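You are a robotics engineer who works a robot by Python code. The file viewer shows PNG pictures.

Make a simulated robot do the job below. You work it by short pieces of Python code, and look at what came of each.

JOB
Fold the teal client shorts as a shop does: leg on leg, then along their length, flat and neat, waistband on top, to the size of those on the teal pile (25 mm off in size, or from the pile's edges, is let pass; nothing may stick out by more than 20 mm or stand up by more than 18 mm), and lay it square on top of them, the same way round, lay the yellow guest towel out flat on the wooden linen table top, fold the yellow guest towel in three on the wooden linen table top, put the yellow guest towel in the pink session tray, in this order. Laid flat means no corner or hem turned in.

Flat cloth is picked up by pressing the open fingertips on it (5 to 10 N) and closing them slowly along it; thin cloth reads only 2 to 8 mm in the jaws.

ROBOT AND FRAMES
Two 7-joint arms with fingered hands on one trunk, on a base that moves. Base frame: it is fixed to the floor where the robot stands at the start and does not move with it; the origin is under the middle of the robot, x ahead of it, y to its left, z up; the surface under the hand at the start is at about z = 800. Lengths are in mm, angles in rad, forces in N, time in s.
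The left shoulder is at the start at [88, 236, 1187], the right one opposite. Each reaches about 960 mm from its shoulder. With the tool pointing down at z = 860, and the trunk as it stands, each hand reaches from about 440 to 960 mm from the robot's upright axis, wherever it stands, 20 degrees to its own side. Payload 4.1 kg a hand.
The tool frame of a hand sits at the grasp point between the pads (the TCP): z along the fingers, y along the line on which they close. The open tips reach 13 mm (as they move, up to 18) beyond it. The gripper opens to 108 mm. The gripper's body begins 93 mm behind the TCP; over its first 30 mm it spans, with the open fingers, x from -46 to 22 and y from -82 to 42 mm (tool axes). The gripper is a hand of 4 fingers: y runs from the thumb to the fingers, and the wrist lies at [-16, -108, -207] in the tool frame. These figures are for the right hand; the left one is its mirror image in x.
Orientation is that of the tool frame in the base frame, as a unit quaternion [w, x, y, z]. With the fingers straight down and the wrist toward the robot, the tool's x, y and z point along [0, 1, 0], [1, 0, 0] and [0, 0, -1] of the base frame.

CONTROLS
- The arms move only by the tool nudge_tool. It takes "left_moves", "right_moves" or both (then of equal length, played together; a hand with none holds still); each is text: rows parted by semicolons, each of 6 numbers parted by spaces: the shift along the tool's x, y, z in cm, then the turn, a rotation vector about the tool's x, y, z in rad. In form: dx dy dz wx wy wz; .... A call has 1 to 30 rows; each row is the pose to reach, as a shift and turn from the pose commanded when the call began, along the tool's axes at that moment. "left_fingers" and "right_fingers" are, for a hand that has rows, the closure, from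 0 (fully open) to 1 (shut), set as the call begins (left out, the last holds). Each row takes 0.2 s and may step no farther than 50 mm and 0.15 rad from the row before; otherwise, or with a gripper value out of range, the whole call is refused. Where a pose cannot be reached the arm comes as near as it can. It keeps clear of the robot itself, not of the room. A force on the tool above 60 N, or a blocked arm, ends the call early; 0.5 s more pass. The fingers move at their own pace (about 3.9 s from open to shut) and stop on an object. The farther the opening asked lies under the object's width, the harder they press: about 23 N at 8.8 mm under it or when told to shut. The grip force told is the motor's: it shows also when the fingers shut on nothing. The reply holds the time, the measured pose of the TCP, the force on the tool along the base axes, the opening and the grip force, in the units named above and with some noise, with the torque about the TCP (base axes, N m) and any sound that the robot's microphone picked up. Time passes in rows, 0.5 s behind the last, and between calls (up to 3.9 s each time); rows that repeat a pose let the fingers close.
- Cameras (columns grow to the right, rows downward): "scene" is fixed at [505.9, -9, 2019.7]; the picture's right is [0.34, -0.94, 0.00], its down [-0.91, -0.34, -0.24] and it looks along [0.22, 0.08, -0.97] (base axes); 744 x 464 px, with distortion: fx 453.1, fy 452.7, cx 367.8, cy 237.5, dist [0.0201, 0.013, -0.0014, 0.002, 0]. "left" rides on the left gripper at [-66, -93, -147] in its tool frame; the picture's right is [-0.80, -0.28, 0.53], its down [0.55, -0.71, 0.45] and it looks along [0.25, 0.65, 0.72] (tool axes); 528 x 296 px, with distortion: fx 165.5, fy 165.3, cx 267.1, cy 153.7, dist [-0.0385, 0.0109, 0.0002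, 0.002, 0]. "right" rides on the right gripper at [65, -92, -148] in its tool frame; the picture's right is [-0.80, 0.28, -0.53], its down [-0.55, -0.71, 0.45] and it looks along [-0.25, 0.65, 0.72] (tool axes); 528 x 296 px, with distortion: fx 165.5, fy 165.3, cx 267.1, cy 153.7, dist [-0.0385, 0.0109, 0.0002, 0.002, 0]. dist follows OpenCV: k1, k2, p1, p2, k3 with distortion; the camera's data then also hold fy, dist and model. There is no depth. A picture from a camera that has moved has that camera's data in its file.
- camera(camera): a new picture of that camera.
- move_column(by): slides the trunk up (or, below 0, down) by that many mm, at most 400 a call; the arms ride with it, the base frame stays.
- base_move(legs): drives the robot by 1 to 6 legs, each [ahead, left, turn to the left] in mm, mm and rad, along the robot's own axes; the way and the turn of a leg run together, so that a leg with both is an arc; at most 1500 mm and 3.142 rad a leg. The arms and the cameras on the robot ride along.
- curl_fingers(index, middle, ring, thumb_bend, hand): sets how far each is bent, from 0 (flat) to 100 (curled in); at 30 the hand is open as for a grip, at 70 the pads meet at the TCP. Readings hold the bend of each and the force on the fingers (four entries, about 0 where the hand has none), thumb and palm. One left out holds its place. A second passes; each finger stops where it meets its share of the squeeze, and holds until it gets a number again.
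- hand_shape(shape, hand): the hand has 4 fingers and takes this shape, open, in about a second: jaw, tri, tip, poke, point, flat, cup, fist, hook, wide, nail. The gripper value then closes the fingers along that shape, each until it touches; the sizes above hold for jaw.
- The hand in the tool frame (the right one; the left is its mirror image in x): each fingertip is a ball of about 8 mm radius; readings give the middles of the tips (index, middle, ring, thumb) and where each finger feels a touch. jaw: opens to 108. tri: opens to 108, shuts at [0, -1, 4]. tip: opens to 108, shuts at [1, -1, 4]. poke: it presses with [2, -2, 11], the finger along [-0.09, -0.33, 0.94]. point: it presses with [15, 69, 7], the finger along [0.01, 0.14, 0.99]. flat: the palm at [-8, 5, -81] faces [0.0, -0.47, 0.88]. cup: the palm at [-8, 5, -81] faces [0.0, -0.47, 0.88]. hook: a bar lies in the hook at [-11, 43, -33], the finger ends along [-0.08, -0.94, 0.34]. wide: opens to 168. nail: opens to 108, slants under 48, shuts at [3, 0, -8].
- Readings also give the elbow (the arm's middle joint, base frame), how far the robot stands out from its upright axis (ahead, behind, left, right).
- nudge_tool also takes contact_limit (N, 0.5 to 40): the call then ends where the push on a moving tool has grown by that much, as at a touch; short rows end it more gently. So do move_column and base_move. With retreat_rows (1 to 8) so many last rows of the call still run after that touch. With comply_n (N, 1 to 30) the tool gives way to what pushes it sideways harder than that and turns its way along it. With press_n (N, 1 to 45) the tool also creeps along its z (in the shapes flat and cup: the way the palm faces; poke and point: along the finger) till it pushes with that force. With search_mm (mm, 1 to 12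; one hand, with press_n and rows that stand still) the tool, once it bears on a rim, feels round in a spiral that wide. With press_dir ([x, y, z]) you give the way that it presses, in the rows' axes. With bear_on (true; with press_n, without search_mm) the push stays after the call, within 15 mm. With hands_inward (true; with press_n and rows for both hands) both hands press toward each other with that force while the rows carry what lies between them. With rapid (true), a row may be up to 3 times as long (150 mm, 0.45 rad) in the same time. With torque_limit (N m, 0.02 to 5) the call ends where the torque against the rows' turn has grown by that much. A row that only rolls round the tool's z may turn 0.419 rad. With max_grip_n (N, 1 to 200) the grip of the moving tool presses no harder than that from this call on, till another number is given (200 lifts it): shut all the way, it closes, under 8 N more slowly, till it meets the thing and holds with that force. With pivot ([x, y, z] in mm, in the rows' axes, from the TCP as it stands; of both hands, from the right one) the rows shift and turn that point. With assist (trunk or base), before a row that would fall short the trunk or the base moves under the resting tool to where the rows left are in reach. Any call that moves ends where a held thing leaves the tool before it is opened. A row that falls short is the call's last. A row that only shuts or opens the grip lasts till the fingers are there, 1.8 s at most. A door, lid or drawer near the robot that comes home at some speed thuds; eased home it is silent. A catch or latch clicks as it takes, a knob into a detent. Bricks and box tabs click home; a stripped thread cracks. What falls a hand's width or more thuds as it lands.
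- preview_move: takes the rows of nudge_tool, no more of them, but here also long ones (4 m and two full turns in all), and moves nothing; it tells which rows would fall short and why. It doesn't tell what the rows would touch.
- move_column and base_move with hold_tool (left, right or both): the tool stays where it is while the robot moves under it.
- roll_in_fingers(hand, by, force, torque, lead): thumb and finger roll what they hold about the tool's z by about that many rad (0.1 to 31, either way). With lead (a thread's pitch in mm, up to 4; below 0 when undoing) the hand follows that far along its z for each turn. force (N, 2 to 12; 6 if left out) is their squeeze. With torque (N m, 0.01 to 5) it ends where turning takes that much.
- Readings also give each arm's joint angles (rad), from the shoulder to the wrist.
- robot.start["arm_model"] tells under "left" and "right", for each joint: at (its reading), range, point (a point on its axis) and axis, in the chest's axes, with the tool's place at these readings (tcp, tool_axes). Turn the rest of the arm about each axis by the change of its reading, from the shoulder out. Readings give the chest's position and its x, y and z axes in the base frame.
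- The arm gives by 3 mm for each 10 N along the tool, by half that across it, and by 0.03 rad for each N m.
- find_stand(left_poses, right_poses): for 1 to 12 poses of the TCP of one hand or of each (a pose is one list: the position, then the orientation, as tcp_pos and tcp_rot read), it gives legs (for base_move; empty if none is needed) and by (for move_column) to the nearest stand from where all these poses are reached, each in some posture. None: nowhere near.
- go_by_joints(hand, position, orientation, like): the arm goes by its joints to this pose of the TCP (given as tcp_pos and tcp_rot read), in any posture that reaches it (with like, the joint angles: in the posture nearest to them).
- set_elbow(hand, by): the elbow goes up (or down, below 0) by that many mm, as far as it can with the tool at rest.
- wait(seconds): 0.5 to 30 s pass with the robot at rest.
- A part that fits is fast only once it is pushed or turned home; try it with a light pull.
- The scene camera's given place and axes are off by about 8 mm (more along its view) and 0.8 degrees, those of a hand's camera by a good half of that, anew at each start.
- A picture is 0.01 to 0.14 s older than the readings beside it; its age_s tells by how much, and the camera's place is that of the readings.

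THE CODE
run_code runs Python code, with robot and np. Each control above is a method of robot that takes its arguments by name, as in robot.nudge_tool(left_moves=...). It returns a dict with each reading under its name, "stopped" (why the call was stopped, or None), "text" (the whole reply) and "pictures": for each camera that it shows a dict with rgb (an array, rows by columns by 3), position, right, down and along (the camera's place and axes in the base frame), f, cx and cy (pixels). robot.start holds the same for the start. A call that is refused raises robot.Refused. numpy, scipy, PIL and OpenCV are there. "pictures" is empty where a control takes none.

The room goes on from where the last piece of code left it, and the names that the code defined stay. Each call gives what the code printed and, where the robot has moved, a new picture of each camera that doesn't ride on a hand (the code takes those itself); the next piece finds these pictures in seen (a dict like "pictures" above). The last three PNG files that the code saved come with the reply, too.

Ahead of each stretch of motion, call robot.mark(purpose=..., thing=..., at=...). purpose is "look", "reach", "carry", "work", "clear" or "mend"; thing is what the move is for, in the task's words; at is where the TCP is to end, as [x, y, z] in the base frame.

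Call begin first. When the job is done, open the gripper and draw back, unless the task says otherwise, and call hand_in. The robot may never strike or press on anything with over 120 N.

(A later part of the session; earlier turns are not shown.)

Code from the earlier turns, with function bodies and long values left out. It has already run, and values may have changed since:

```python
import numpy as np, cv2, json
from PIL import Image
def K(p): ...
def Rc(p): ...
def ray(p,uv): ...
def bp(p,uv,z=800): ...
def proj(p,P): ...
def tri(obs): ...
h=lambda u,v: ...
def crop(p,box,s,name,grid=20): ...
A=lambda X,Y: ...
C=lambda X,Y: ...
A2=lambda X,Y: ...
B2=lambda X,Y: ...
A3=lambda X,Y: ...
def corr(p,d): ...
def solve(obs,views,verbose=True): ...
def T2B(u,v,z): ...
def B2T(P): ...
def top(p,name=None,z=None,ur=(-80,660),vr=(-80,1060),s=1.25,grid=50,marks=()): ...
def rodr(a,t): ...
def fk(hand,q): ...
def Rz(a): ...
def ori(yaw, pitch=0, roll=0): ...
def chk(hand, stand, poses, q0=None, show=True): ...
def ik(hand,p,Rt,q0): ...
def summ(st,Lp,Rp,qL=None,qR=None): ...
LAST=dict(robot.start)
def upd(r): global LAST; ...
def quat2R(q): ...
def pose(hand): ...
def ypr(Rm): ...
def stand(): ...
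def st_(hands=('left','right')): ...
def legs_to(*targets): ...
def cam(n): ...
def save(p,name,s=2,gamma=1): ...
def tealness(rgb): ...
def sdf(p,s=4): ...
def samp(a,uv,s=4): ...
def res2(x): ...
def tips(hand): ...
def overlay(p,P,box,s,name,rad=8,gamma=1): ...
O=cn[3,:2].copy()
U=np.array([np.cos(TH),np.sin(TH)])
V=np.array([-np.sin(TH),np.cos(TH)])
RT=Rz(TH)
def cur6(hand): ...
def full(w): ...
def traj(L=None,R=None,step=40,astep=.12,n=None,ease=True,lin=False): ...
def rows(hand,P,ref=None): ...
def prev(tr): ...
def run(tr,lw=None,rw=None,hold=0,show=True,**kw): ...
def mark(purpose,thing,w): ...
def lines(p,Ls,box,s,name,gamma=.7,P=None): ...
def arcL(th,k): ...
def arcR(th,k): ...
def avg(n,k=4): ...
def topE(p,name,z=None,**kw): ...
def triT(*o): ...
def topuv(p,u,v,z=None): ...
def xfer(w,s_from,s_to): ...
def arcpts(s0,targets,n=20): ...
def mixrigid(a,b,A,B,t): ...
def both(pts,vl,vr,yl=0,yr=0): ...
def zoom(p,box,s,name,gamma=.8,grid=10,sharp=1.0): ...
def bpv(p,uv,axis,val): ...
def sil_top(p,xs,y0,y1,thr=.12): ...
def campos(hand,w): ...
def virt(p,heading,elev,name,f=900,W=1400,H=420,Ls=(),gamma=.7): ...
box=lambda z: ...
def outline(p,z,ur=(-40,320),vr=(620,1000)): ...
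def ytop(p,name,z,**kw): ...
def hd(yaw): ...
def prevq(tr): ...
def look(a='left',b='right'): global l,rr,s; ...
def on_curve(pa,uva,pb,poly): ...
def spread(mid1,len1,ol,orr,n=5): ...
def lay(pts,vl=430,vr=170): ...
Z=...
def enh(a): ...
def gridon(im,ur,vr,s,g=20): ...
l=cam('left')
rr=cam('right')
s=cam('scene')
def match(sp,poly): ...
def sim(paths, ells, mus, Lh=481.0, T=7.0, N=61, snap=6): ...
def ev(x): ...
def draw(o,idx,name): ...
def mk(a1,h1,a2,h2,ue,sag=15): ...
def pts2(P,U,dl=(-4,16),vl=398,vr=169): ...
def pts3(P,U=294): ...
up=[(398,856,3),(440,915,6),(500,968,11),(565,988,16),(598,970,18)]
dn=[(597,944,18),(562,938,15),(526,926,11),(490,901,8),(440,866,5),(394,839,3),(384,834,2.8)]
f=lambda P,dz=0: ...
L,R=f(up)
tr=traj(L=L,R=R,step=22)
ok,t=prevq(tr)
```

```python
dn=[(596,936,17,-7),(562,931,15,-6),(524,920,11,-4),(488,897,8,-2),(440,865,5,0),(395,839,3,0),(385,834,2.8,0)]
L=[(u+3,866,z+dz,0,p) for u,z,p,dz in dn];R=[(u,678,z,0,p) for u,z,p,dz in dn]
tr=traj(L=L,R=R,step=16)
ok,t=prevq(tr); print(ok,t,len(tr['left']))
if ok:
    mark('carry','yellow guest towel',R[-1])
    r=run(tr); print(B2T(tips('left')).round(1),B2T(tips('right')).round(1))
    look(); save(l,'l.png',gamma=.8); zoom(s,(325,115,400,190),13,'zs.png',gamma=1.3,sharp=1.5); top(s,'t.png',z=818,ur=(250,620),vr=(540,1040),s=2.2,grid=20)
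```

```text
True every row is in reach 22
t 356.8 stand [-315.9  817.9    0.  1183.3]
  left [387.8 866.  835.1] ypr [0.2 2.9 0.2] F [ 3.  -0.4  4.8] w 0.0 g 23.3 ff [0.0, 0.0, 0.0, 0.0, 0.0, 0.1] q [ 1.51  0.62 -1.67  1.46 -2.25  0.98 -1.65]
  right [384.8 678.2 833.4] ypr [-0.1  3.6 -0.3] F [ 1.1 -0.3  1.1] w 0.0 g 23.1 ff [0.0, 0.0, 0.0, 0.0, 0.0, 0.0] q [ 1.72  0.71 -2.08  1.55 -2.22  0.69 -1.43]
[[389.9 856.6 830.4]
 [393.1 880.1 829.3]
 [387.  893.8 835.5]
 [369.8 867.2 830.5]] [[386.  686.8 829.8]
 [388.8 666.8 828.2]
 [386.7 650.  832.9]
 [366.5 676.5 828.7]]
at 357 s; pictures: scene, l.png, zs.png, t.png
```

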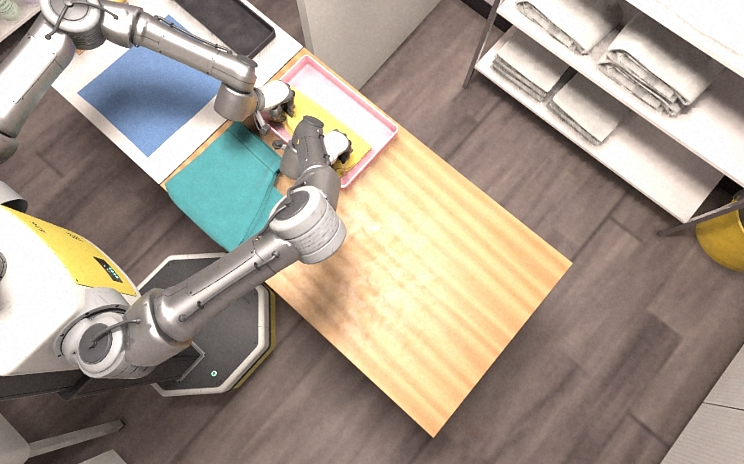

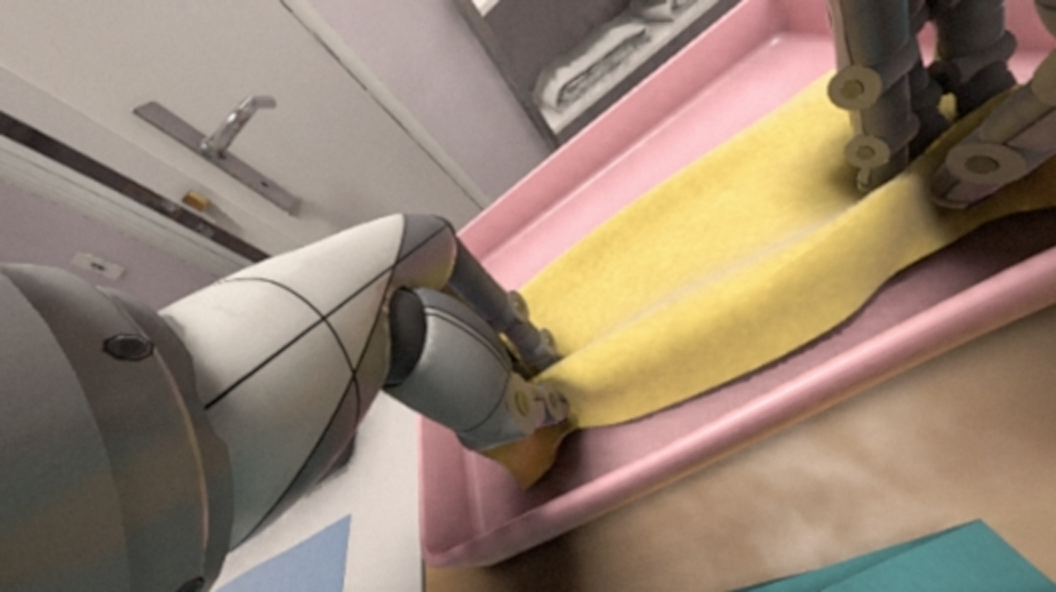

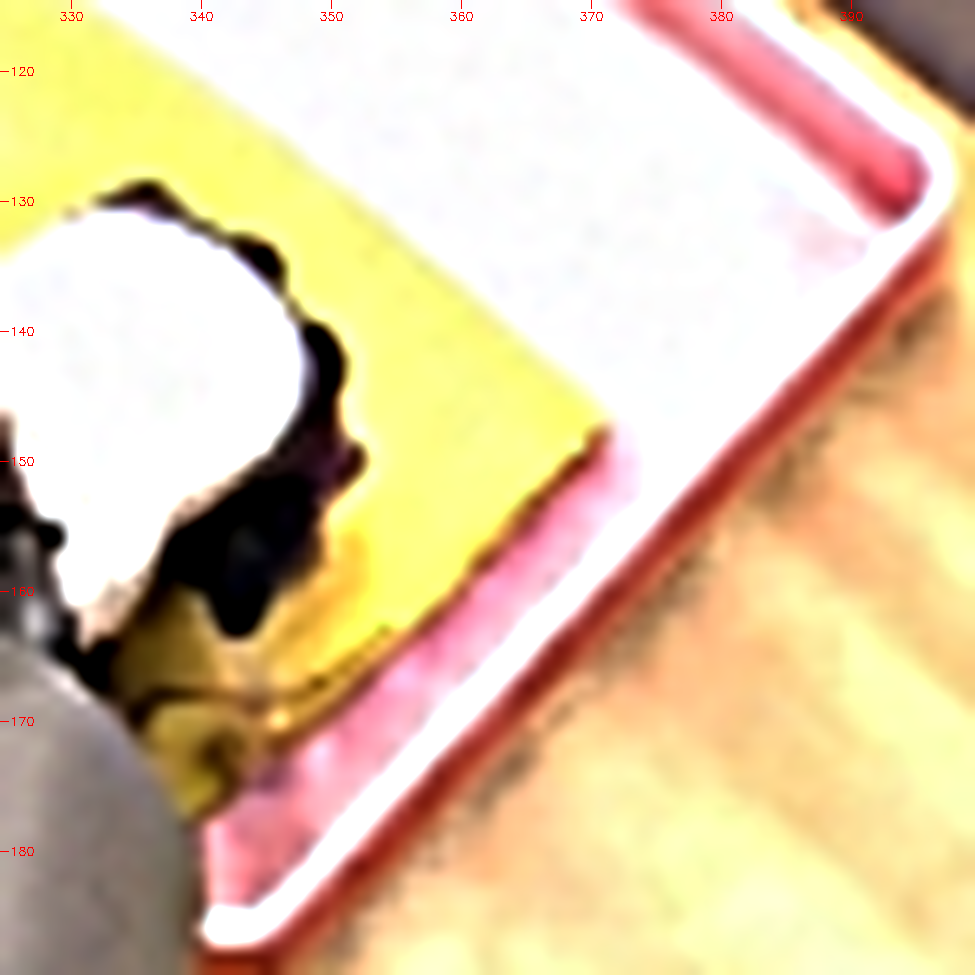

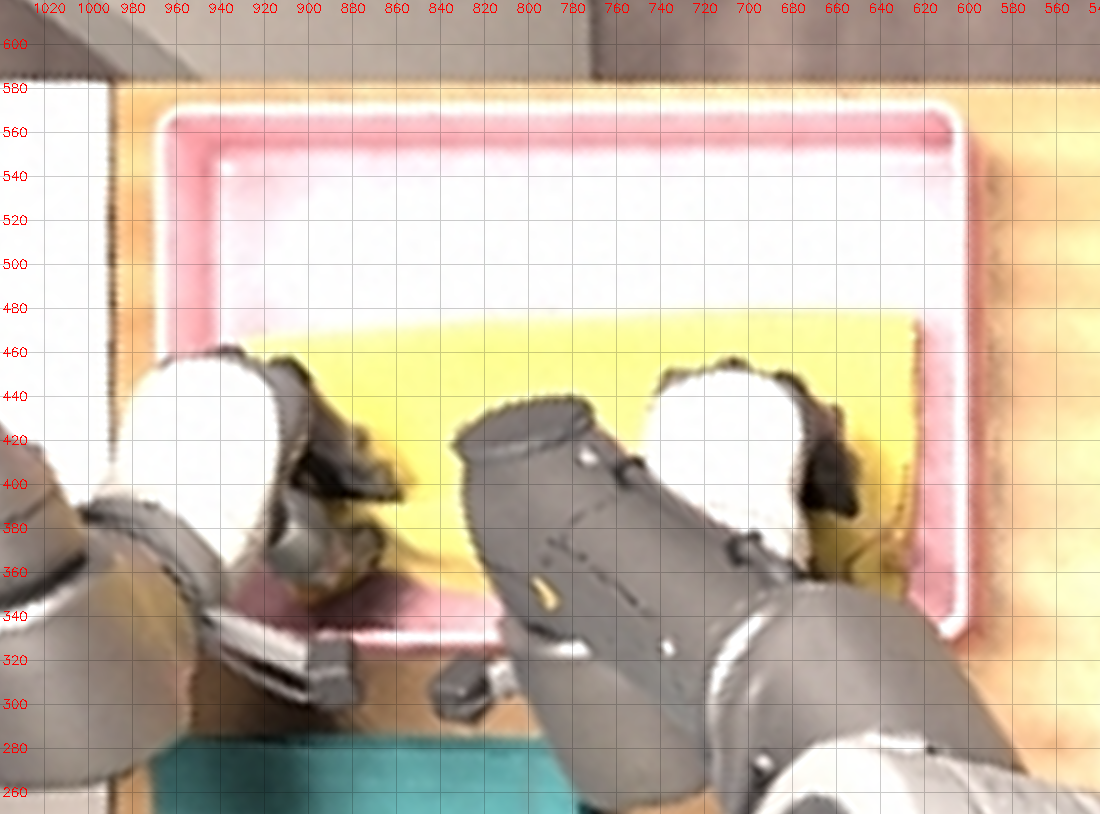

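```python
mark('work','yellow guest towel',(403,678,831))
r=upd(robot.nudge_tool(left_moves=Z(3),right_moves=Z(3),press_n=7)); st_()
mv=';'.join('0 %.2f 0 0 0 0'%np.clip(0.28*(i-1.5),0,1.8) for i in range(11))
r=upd(robot.nudge_tool(left_moves=mv,right_moves=mv,left_fingers=1-56/108,right_fingers=1-56/108,press_n=7)); st_()
print(B2T(tips('left')).round(1),B2T(tips('right')).round(1))
look(); save(l,'l.png',gamma=.8); save(rr,'r.png',gamma=.8); top(s,'t.png',z=818,ur=(250,620),vr=(540,1040),s=2.2,grid=20)
```

```text
t 357.9 stand [-315.9  817.9    0.  1183.3]
  left [387.8 865.9 834.5] ypr [0.2 2.9 0.2] F [ 2.3 -0.4  5.5] w 0.0 g 23.8 ff [0.0, 0.0, 0.1, 0.0, 0.1, 0.0] q [ 1.51  0.62 -1.67  1.45 -2.25  0.98 -1.65]
  right [384.9 678.  831. ] ypr [-0.1  3.5 -0.2] F [-0.1  0.8  3.9] w 0.0 g 22.7 ff [0.1, 0.1, 0.0, 0.1, 0.0, 0.1] q [ 1.72  0.7  -2.08  1.54 -2.23  0.69 -1.43]
t 362.0 stand [-315.9  817.9    0.  1183.3]
  left [406.1 866.2 824.7] ypr [0.2 3.1 0.2] F [-0.9  0.4  4.4] w 56.0 g 0.0 ff [0.0, 0.0, 0.0, 0.0, 0.1, 0.0] q [ 1.49  0.59 -1.67  1.36 -2.24  0.93 -1.7 ]
  right [403.4 678.1 824. ] ypr [ 0.   3.7 -0.2] F [-2.9 -0.9  6.2] w 56.3 g 0.1 ff [0.0, 0.0, 0.0, 0.1, 0.0, 0.0] q [ 1.7   0.68 -2.09  1.45 -2.19  0.65 -1.49]
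[[442.5 857.5 822.6]
 [442.7 876.1 822.6]
 [442.7 893.8 826.9]
 [370.3 868.7 819.3]] [[440.3 686.5 822. ]
 [439.8 668.5 822.9]
 [439.6 651.  826.1]
 [367.3 673.8 818. ]]
at 362 s; pictures: scene, l.png, r.png, t.png
```

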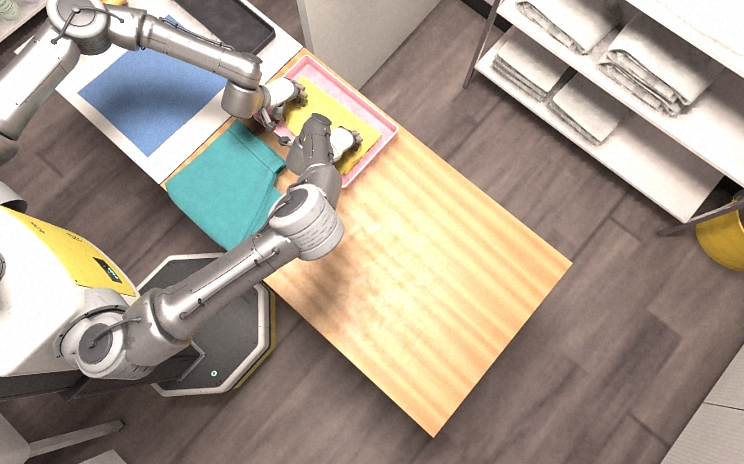

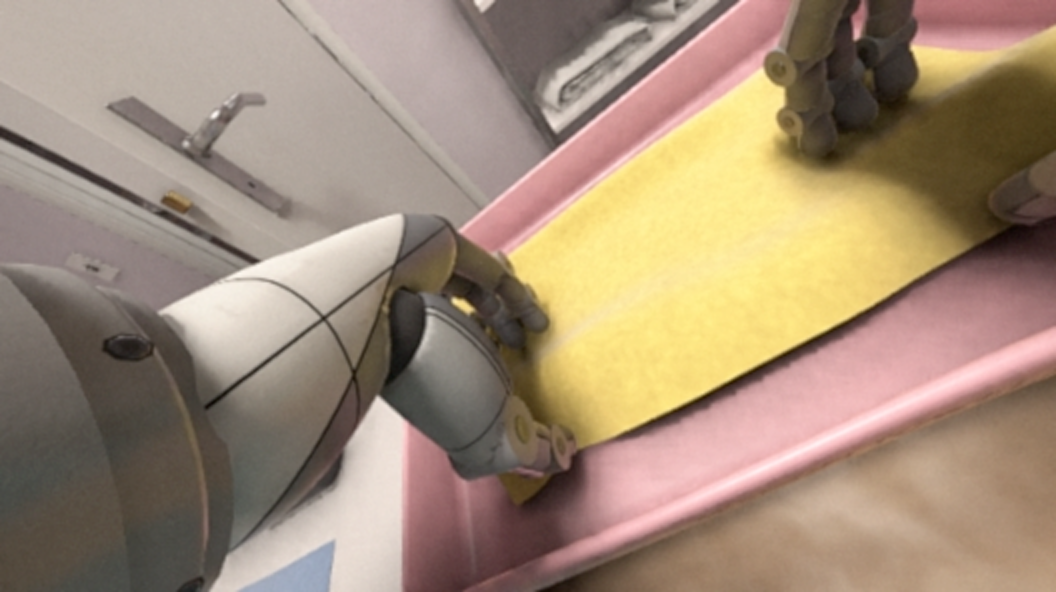

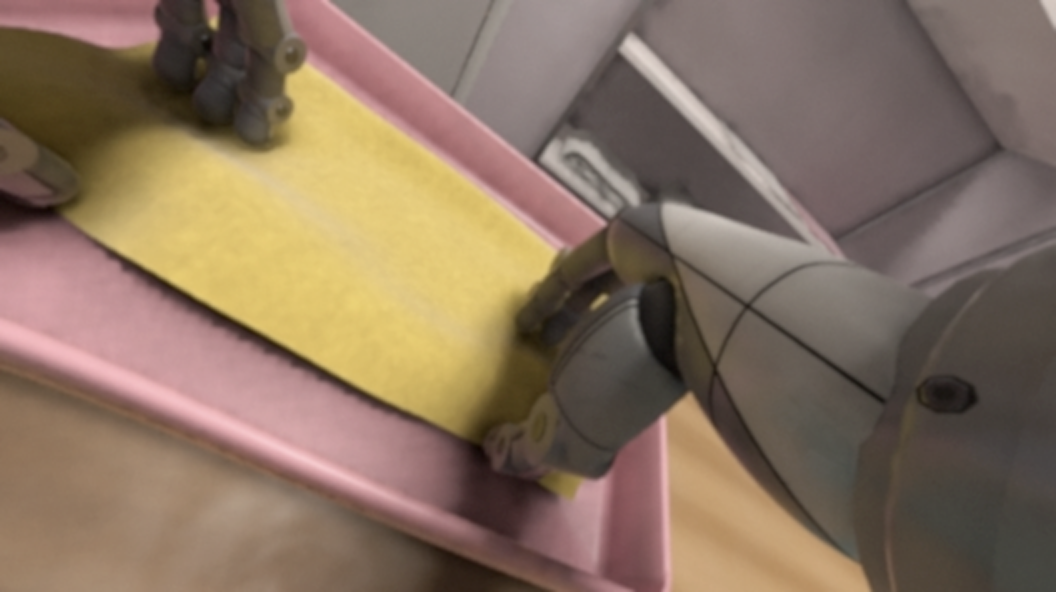

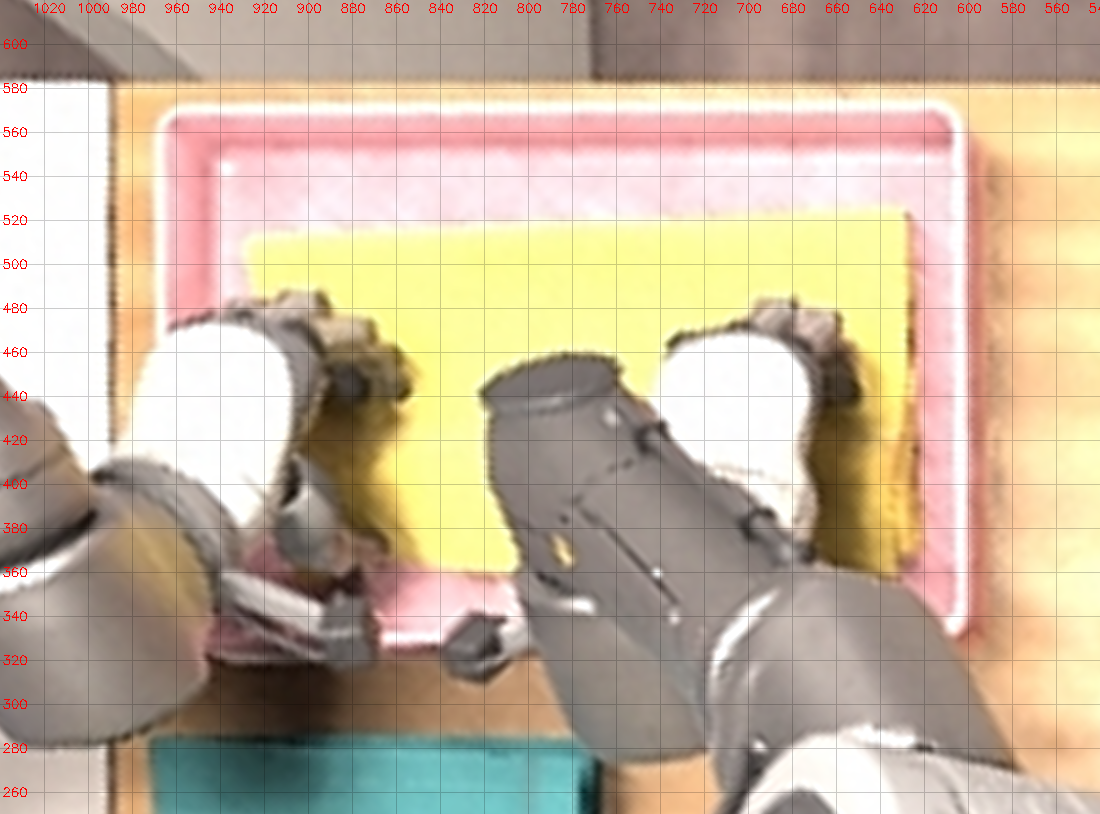

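```python
L=[(406,866,850,0,3),(398,868,915,0,5)];R=[(403,678,850,0,3.5),(395,672,915,0,5)]
tr=traj(L=L,R=R,step=20); ok,t=prevq(tr); print(ok,t)
if ok:
    mark('clear','yellow guest towel',(250,560,1050))
    r=run(tr)
    look(); save(l,'l.png',gamma=.8); save(rr,'r.png',gamma=.8)
    a=top(l,None,z=816,ur=(310,580),vr=(580,970),s=2.6,grid=0); b=top(rr,None,z=816,ur=(310,580),vr=(580,970),s=2.6,grid=0)
    Image.fromarray(np.vstack([gridon(x,(310,580),(580,970),2.6) for x in (a,b)])).save('t.png')
```

```text
True every row is in reach
t 364.3 stand [-315.9  817.9    0.  1183.3]
  left [398.7 867.9 911.1] ypr [ 0.1  4.9 -0.3] F [ 0.8  2.3 -0.3] w 55.6 g 0.0 ff [0.0, 0.0, 0.1, 0.0, 0.0, 0.0] q [ 1.61  0.7  -1.64  1.51 -2.17  1.01 -1.7 ]
  right [397.  672.1 912.2] ypr [-0.1  4.5 -0.1] F [-0.6 -0.7 -0.3] w 56.0 g 0.0 ff [0.0, 0.1, 0.0, 0.0, 0.0, 0.0] q [ 1.85  0.79 -2.09  1.58 -2.06  0.68 -1.59]
at 364 s; pictures: scene, l.png, r.png, t.png
```

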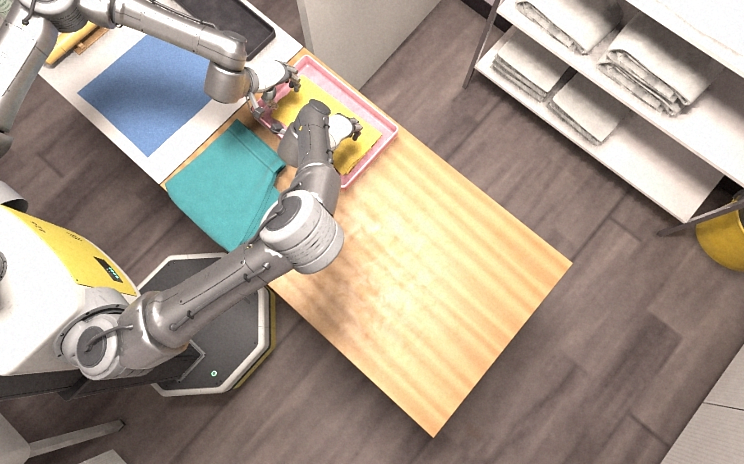

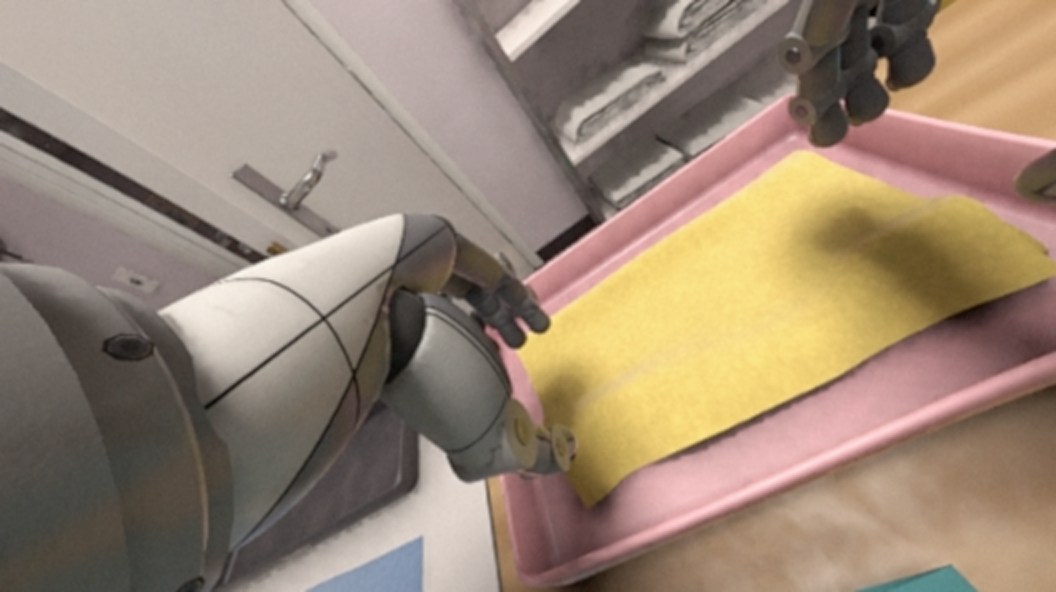

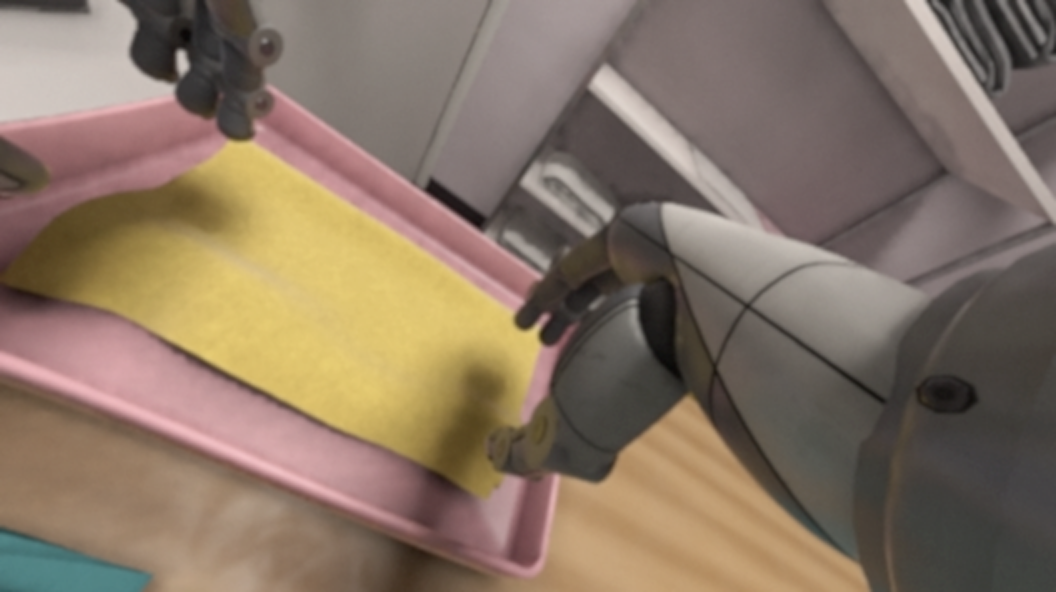

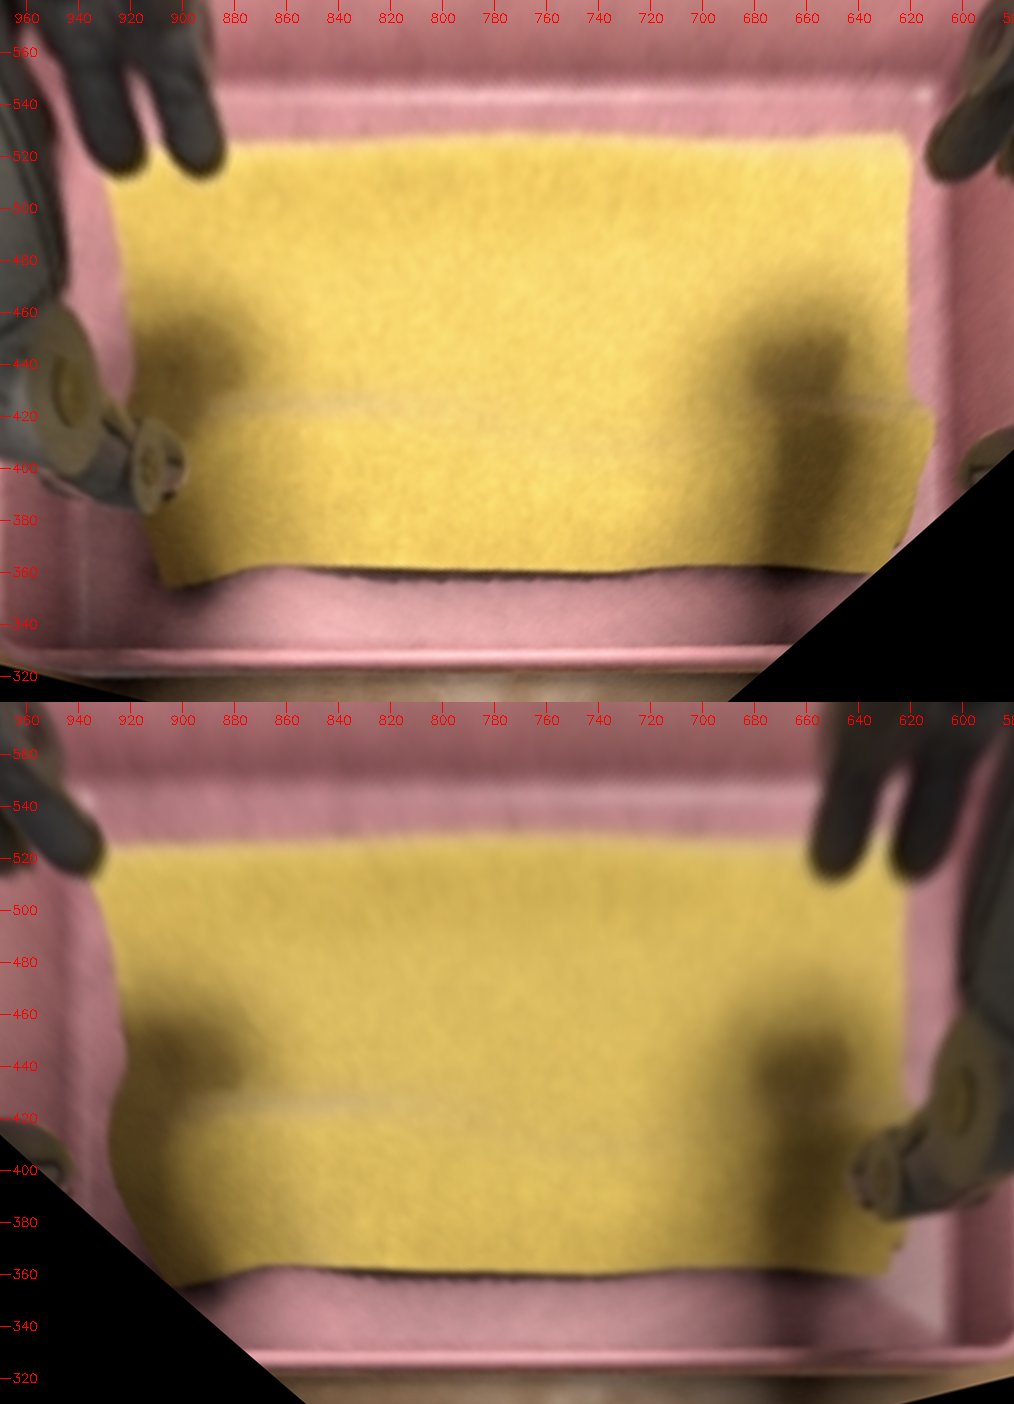

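```python
zoom(s,(330,115,400,190),14,'zs.png',gamma=1.3,sharp=1.5)
zoom(l,(380,60,528,180),7,'zl.png',gamma=.7,sharp=1.5)
print('hump R',triT((l,h(962,196)),(s,(351,165.5))),'f2 R',triT((l,h(808,151)),(s,(381.5,134.5))))
L=[(340,885,1000,0,8),(230,915,1060,0,12)];R=[(335,620,1000,0,8),(215,520,1060,-8,12)]
print(prevq(traj(L=L,R=R,step=30)))
```

```text
hump R (array([399.9, 627.3, 834.8]), [[9.3, 3.7], [1.3, -2.6]]) f2 R (array([519.3, 624.8, 821.2]), [[-2.4, -0.8], [-0.3, 1.3]])
(True, 'every row is in reach')
at 364 s; pictures: scene, zs.png, zl.png
```

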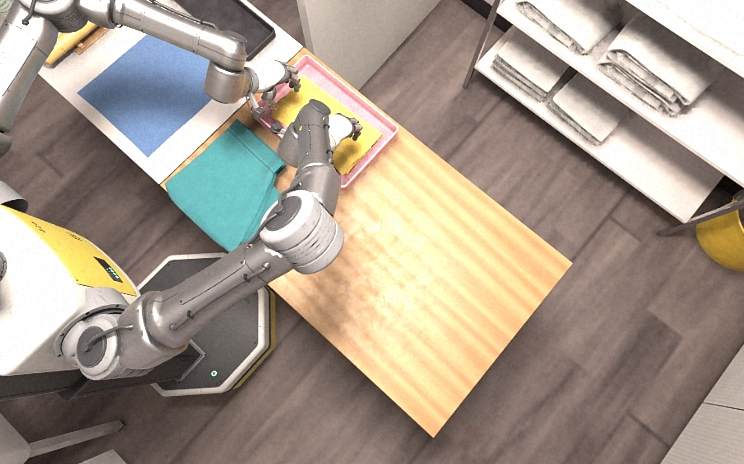

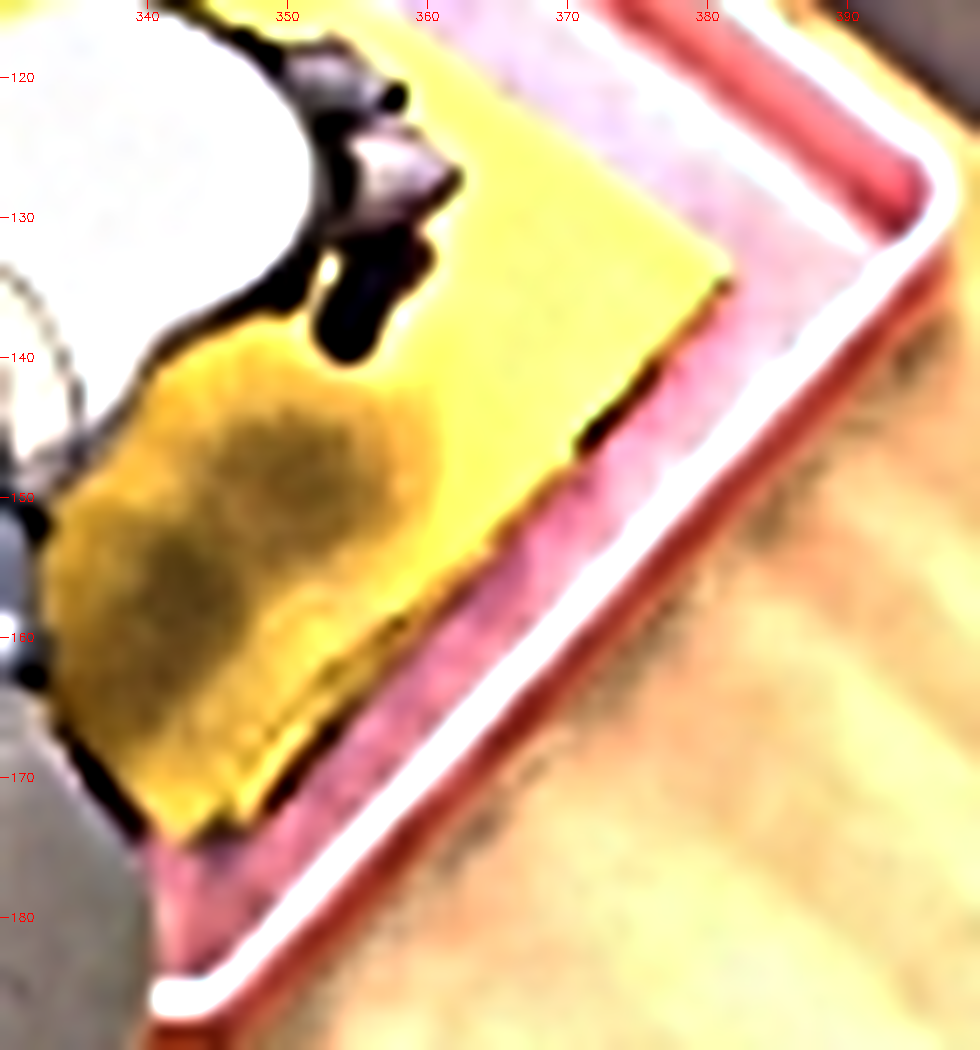

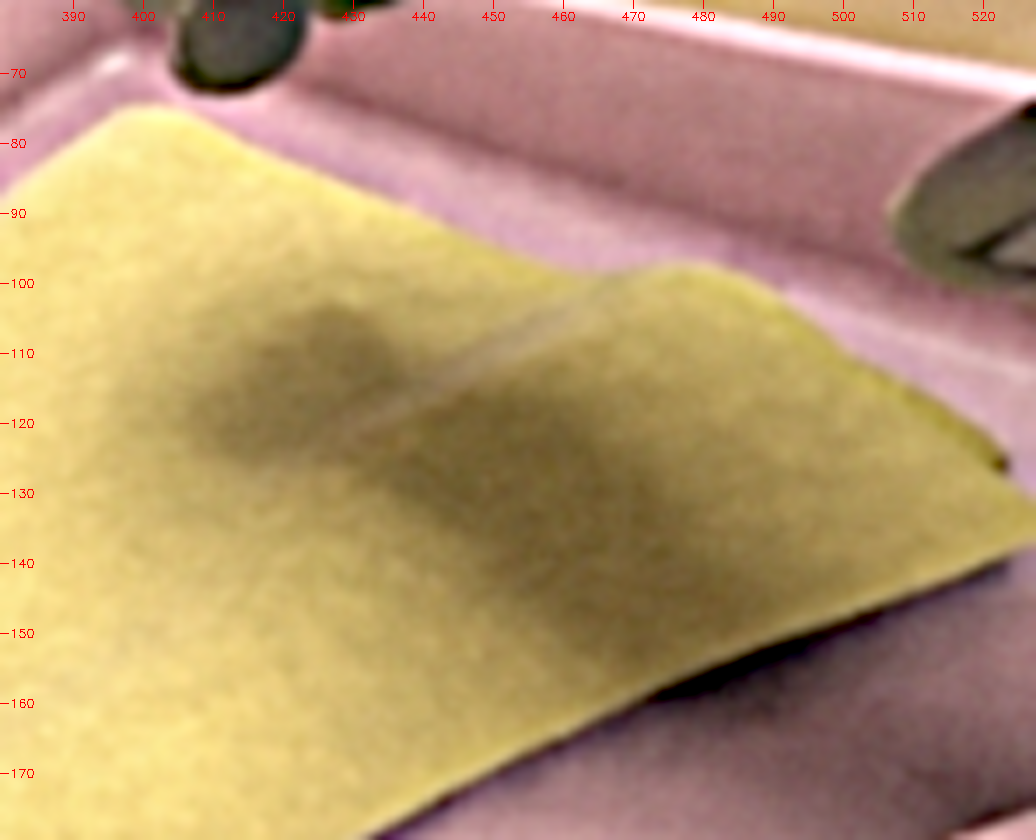

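```python
def camat(hand,w,p0):
    pos,Rm=pose(hand); R1=ori(*w[3:]); 
    M=R1@Rm.T
    q=dict(p0); 
    rel=B2T(p0['position'])-pos
    q['position']=T2B(*(np.array(w[:3])+M@rel))
    for k in ('right','down','along'):
        q[k]=RT@(M@(np.array(p0[k])@RT))
    return q
print([k for k in rr.keys()])
P=np.array([T2B(360,624,812),T2B(440,624,812),T2B(522,624,812)])
for w in [(400,420,900,0,5,0),(420,440,880,0,0,10),(430,470,880,10,0,15),(450,480,880,20,0,10),(440,450,900,15,0,20)]:
    q=camat('right',w,rr)
    try: print(w,B2T(q['position']).round(0),proj(q,P).round(0).tolist(),prevq(traj(R=[w],step=30))[0])
    except Exception as e: print(e)
```

```text
['position', 'right', 'down', 'along', 'f', 'cx', 'cy', 'fy', 'dist', 'model', 'age_s', 'rgb']
(400, 420, 900, 0, 5, 0) [ 299.  480. 1039.] [[35.0, 151.0], [109.0, 112.0], [153.0, 88.0]] True
(420, 440, 880, 0, 0, 10) [ 331.  473. 1035.] [[66.0, 184.0], [128.0, 135.0], [168.0, 104.0]] True
(430, 470, 880, 10, 0, 15) [ 339.  474. 1038.] [[111.0, 186.0], [165.0, 146.0], [202.0, 119.0]] False
(450, 480, 880, 20, 0, 10) [ 355.  481. 1035.] [[104.0, 173.0], [168.0, 141.0], [212.0, 120.0]] False
(440, 450, 900, 15, 0, 20) [ 353.  433. 1059.] [[117.0, 187.0], [166.0, 153.0], [202.0, 129.0]] False
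at 364 s; pictures: scene
```

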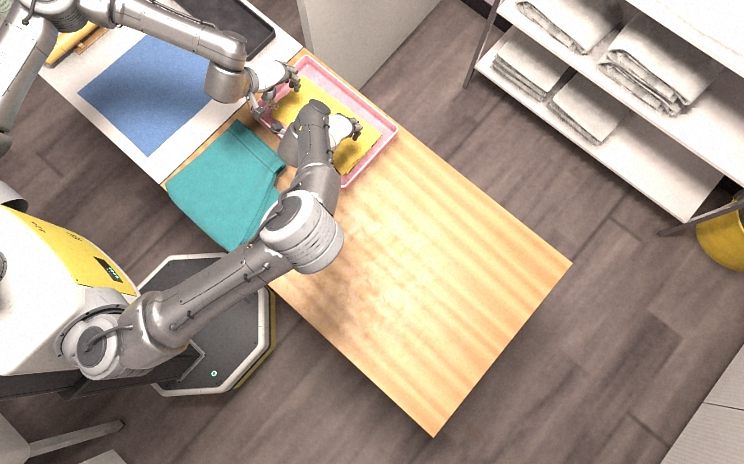

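```python
L=[(402,990,918,0,4),(408,1108,905,0,2)];R=[(402,555,915,0,4),(408,436,890,0,2)]
tr=traj(L=L,R=R,step=34); ok,t=prevq(tr); print(ok,t)
if ok:
    mark('look','yellow guest towel',R[-1])
    r=run(tr)
    look()
    def endview(p,v0,sg,name):
        # picture of the vertical plane v=v0: u to the right, z up
        us=np.arange(340,550,1/5.); zs=np.arange(860,775,-1/5.); uu,zz=np.meshgrid(us,zs)
        P=np.c_[O+uu.reshape(-1,1)*U+v0*V,zz.ravel()]
        uv=proj(p,P).astype(np.float32).reshape(*uu.shape,2)
        a=cv2.remap(p['rgb'],uv[...,0],uv[...,1],cv2.INTER_CUBIC).astype(np.float32)
        a=a+1.5*(cv2.GaussianBlur(a,(0,0),3)-cv2.GaussianBlur(a,(0,0),14)); im=(255*(np.clip(a,0,255)/255)**.75).astype(np.uint8).copy()
        for u in range(340,550,20): cv2.putText(im,str(u),(int((u-340)*5)-12,12),0,.42,(0,0,255),1)
        for z in range(780,860,10): cv2.putText(im,str(z),(2,int((860-z)*5)+4),0,.42,(0,0,255),1)
        return im
    Image.fromarray(np.vstack([endview(rr,624,1,0),endview(l,924,-1,0),endview(s,624,1,0)])).save('e.png')
    save(l,'l.png',gamma=.8); save(rr,'r.png',gamma=.8)
```

```text
True every row is in reach
t 366.5 stand [-315.9  817.9    0.  1182.9]
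  left [ 409.3 1108.   906.3] ypr [-0.2  2.4  0.2] F [ 0.7  0.7 -0.7] w 55.6 g 0.0 ff [0.0, 0.0, 0.0, 0.0, 0.0, 0.0] q [ 1.5   1.14 -1.7   1.5  -1.95  0.7  -2.18]
  right [407.8 435.3 889.8] ypr [0.2 2.  0.1] F [0.4 0.5 0.7] w 56.0 g 0.0 ff [0.0, 0.0, 0.1, 0.0, 0.0, 0.0] q [ 1.64  1.19 -2.12  1.38 -1.58  0.36 -2.47]
at 366 s; pictures: scene, e.png, l.png, r.png
```

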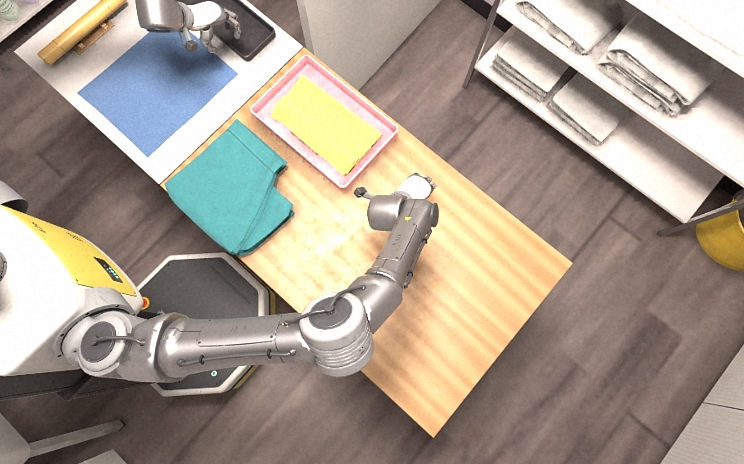

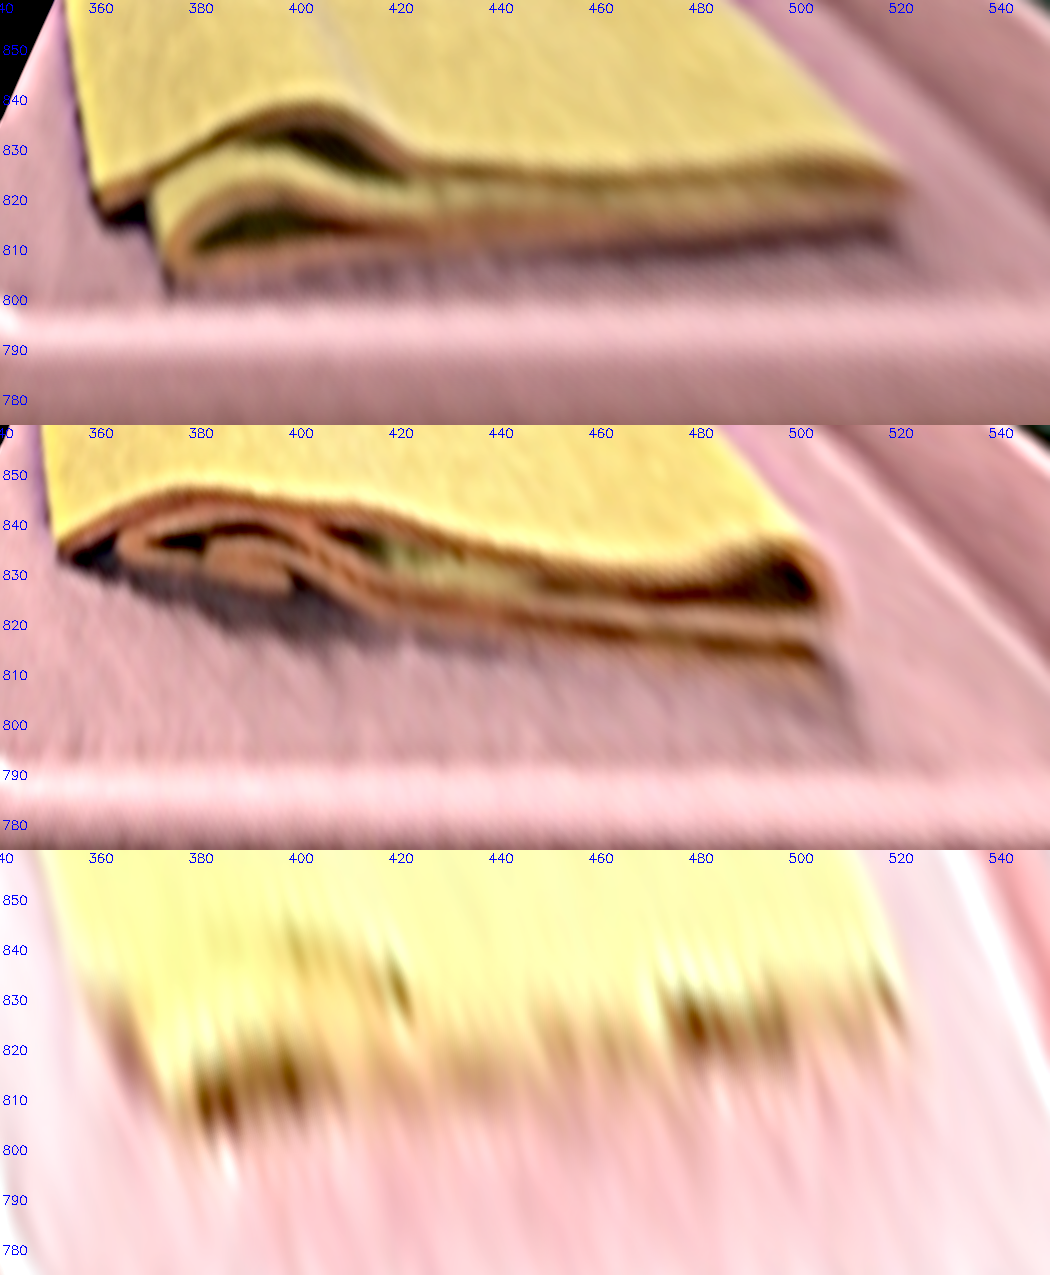

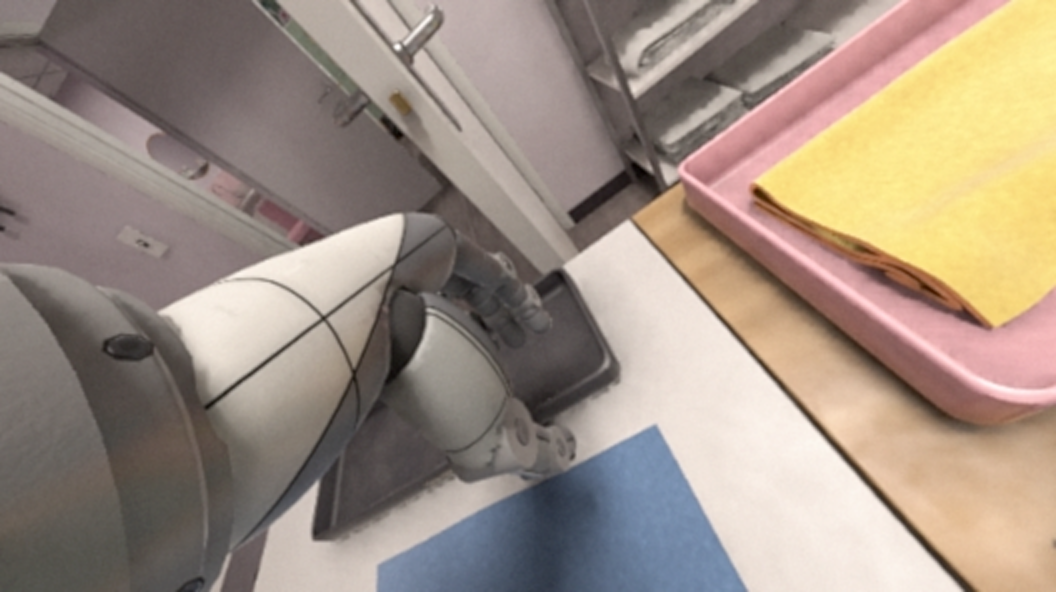

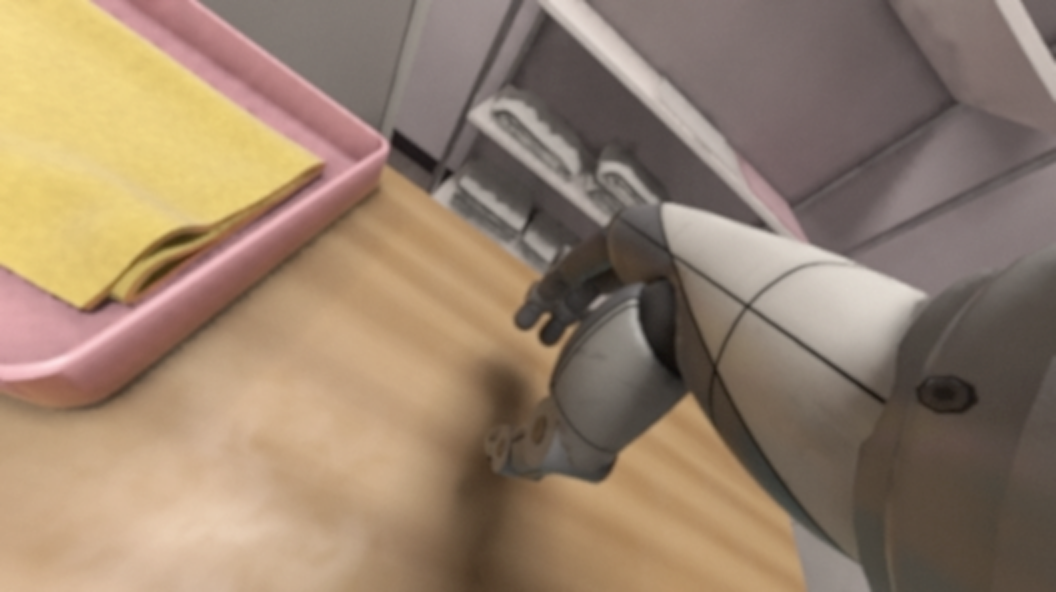

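```python
look()
from PIL import Image
im = Image.fromarray(s['rgb']).resize((744*2,464*2), Image.LANCZOS); im.save('final_scene.png')
Image.fromarray(l['rgb']).resize((528*2,296*2), Image.LANCZOS).save('final_left.png')
Image.fromarray(rr['rgb']).resize((528*2,296*2), Image.LANCZOS).save('final_right.png')
```

```text
at 366 s; pictures: final_scene.png, final_left.png, final_right.png
```

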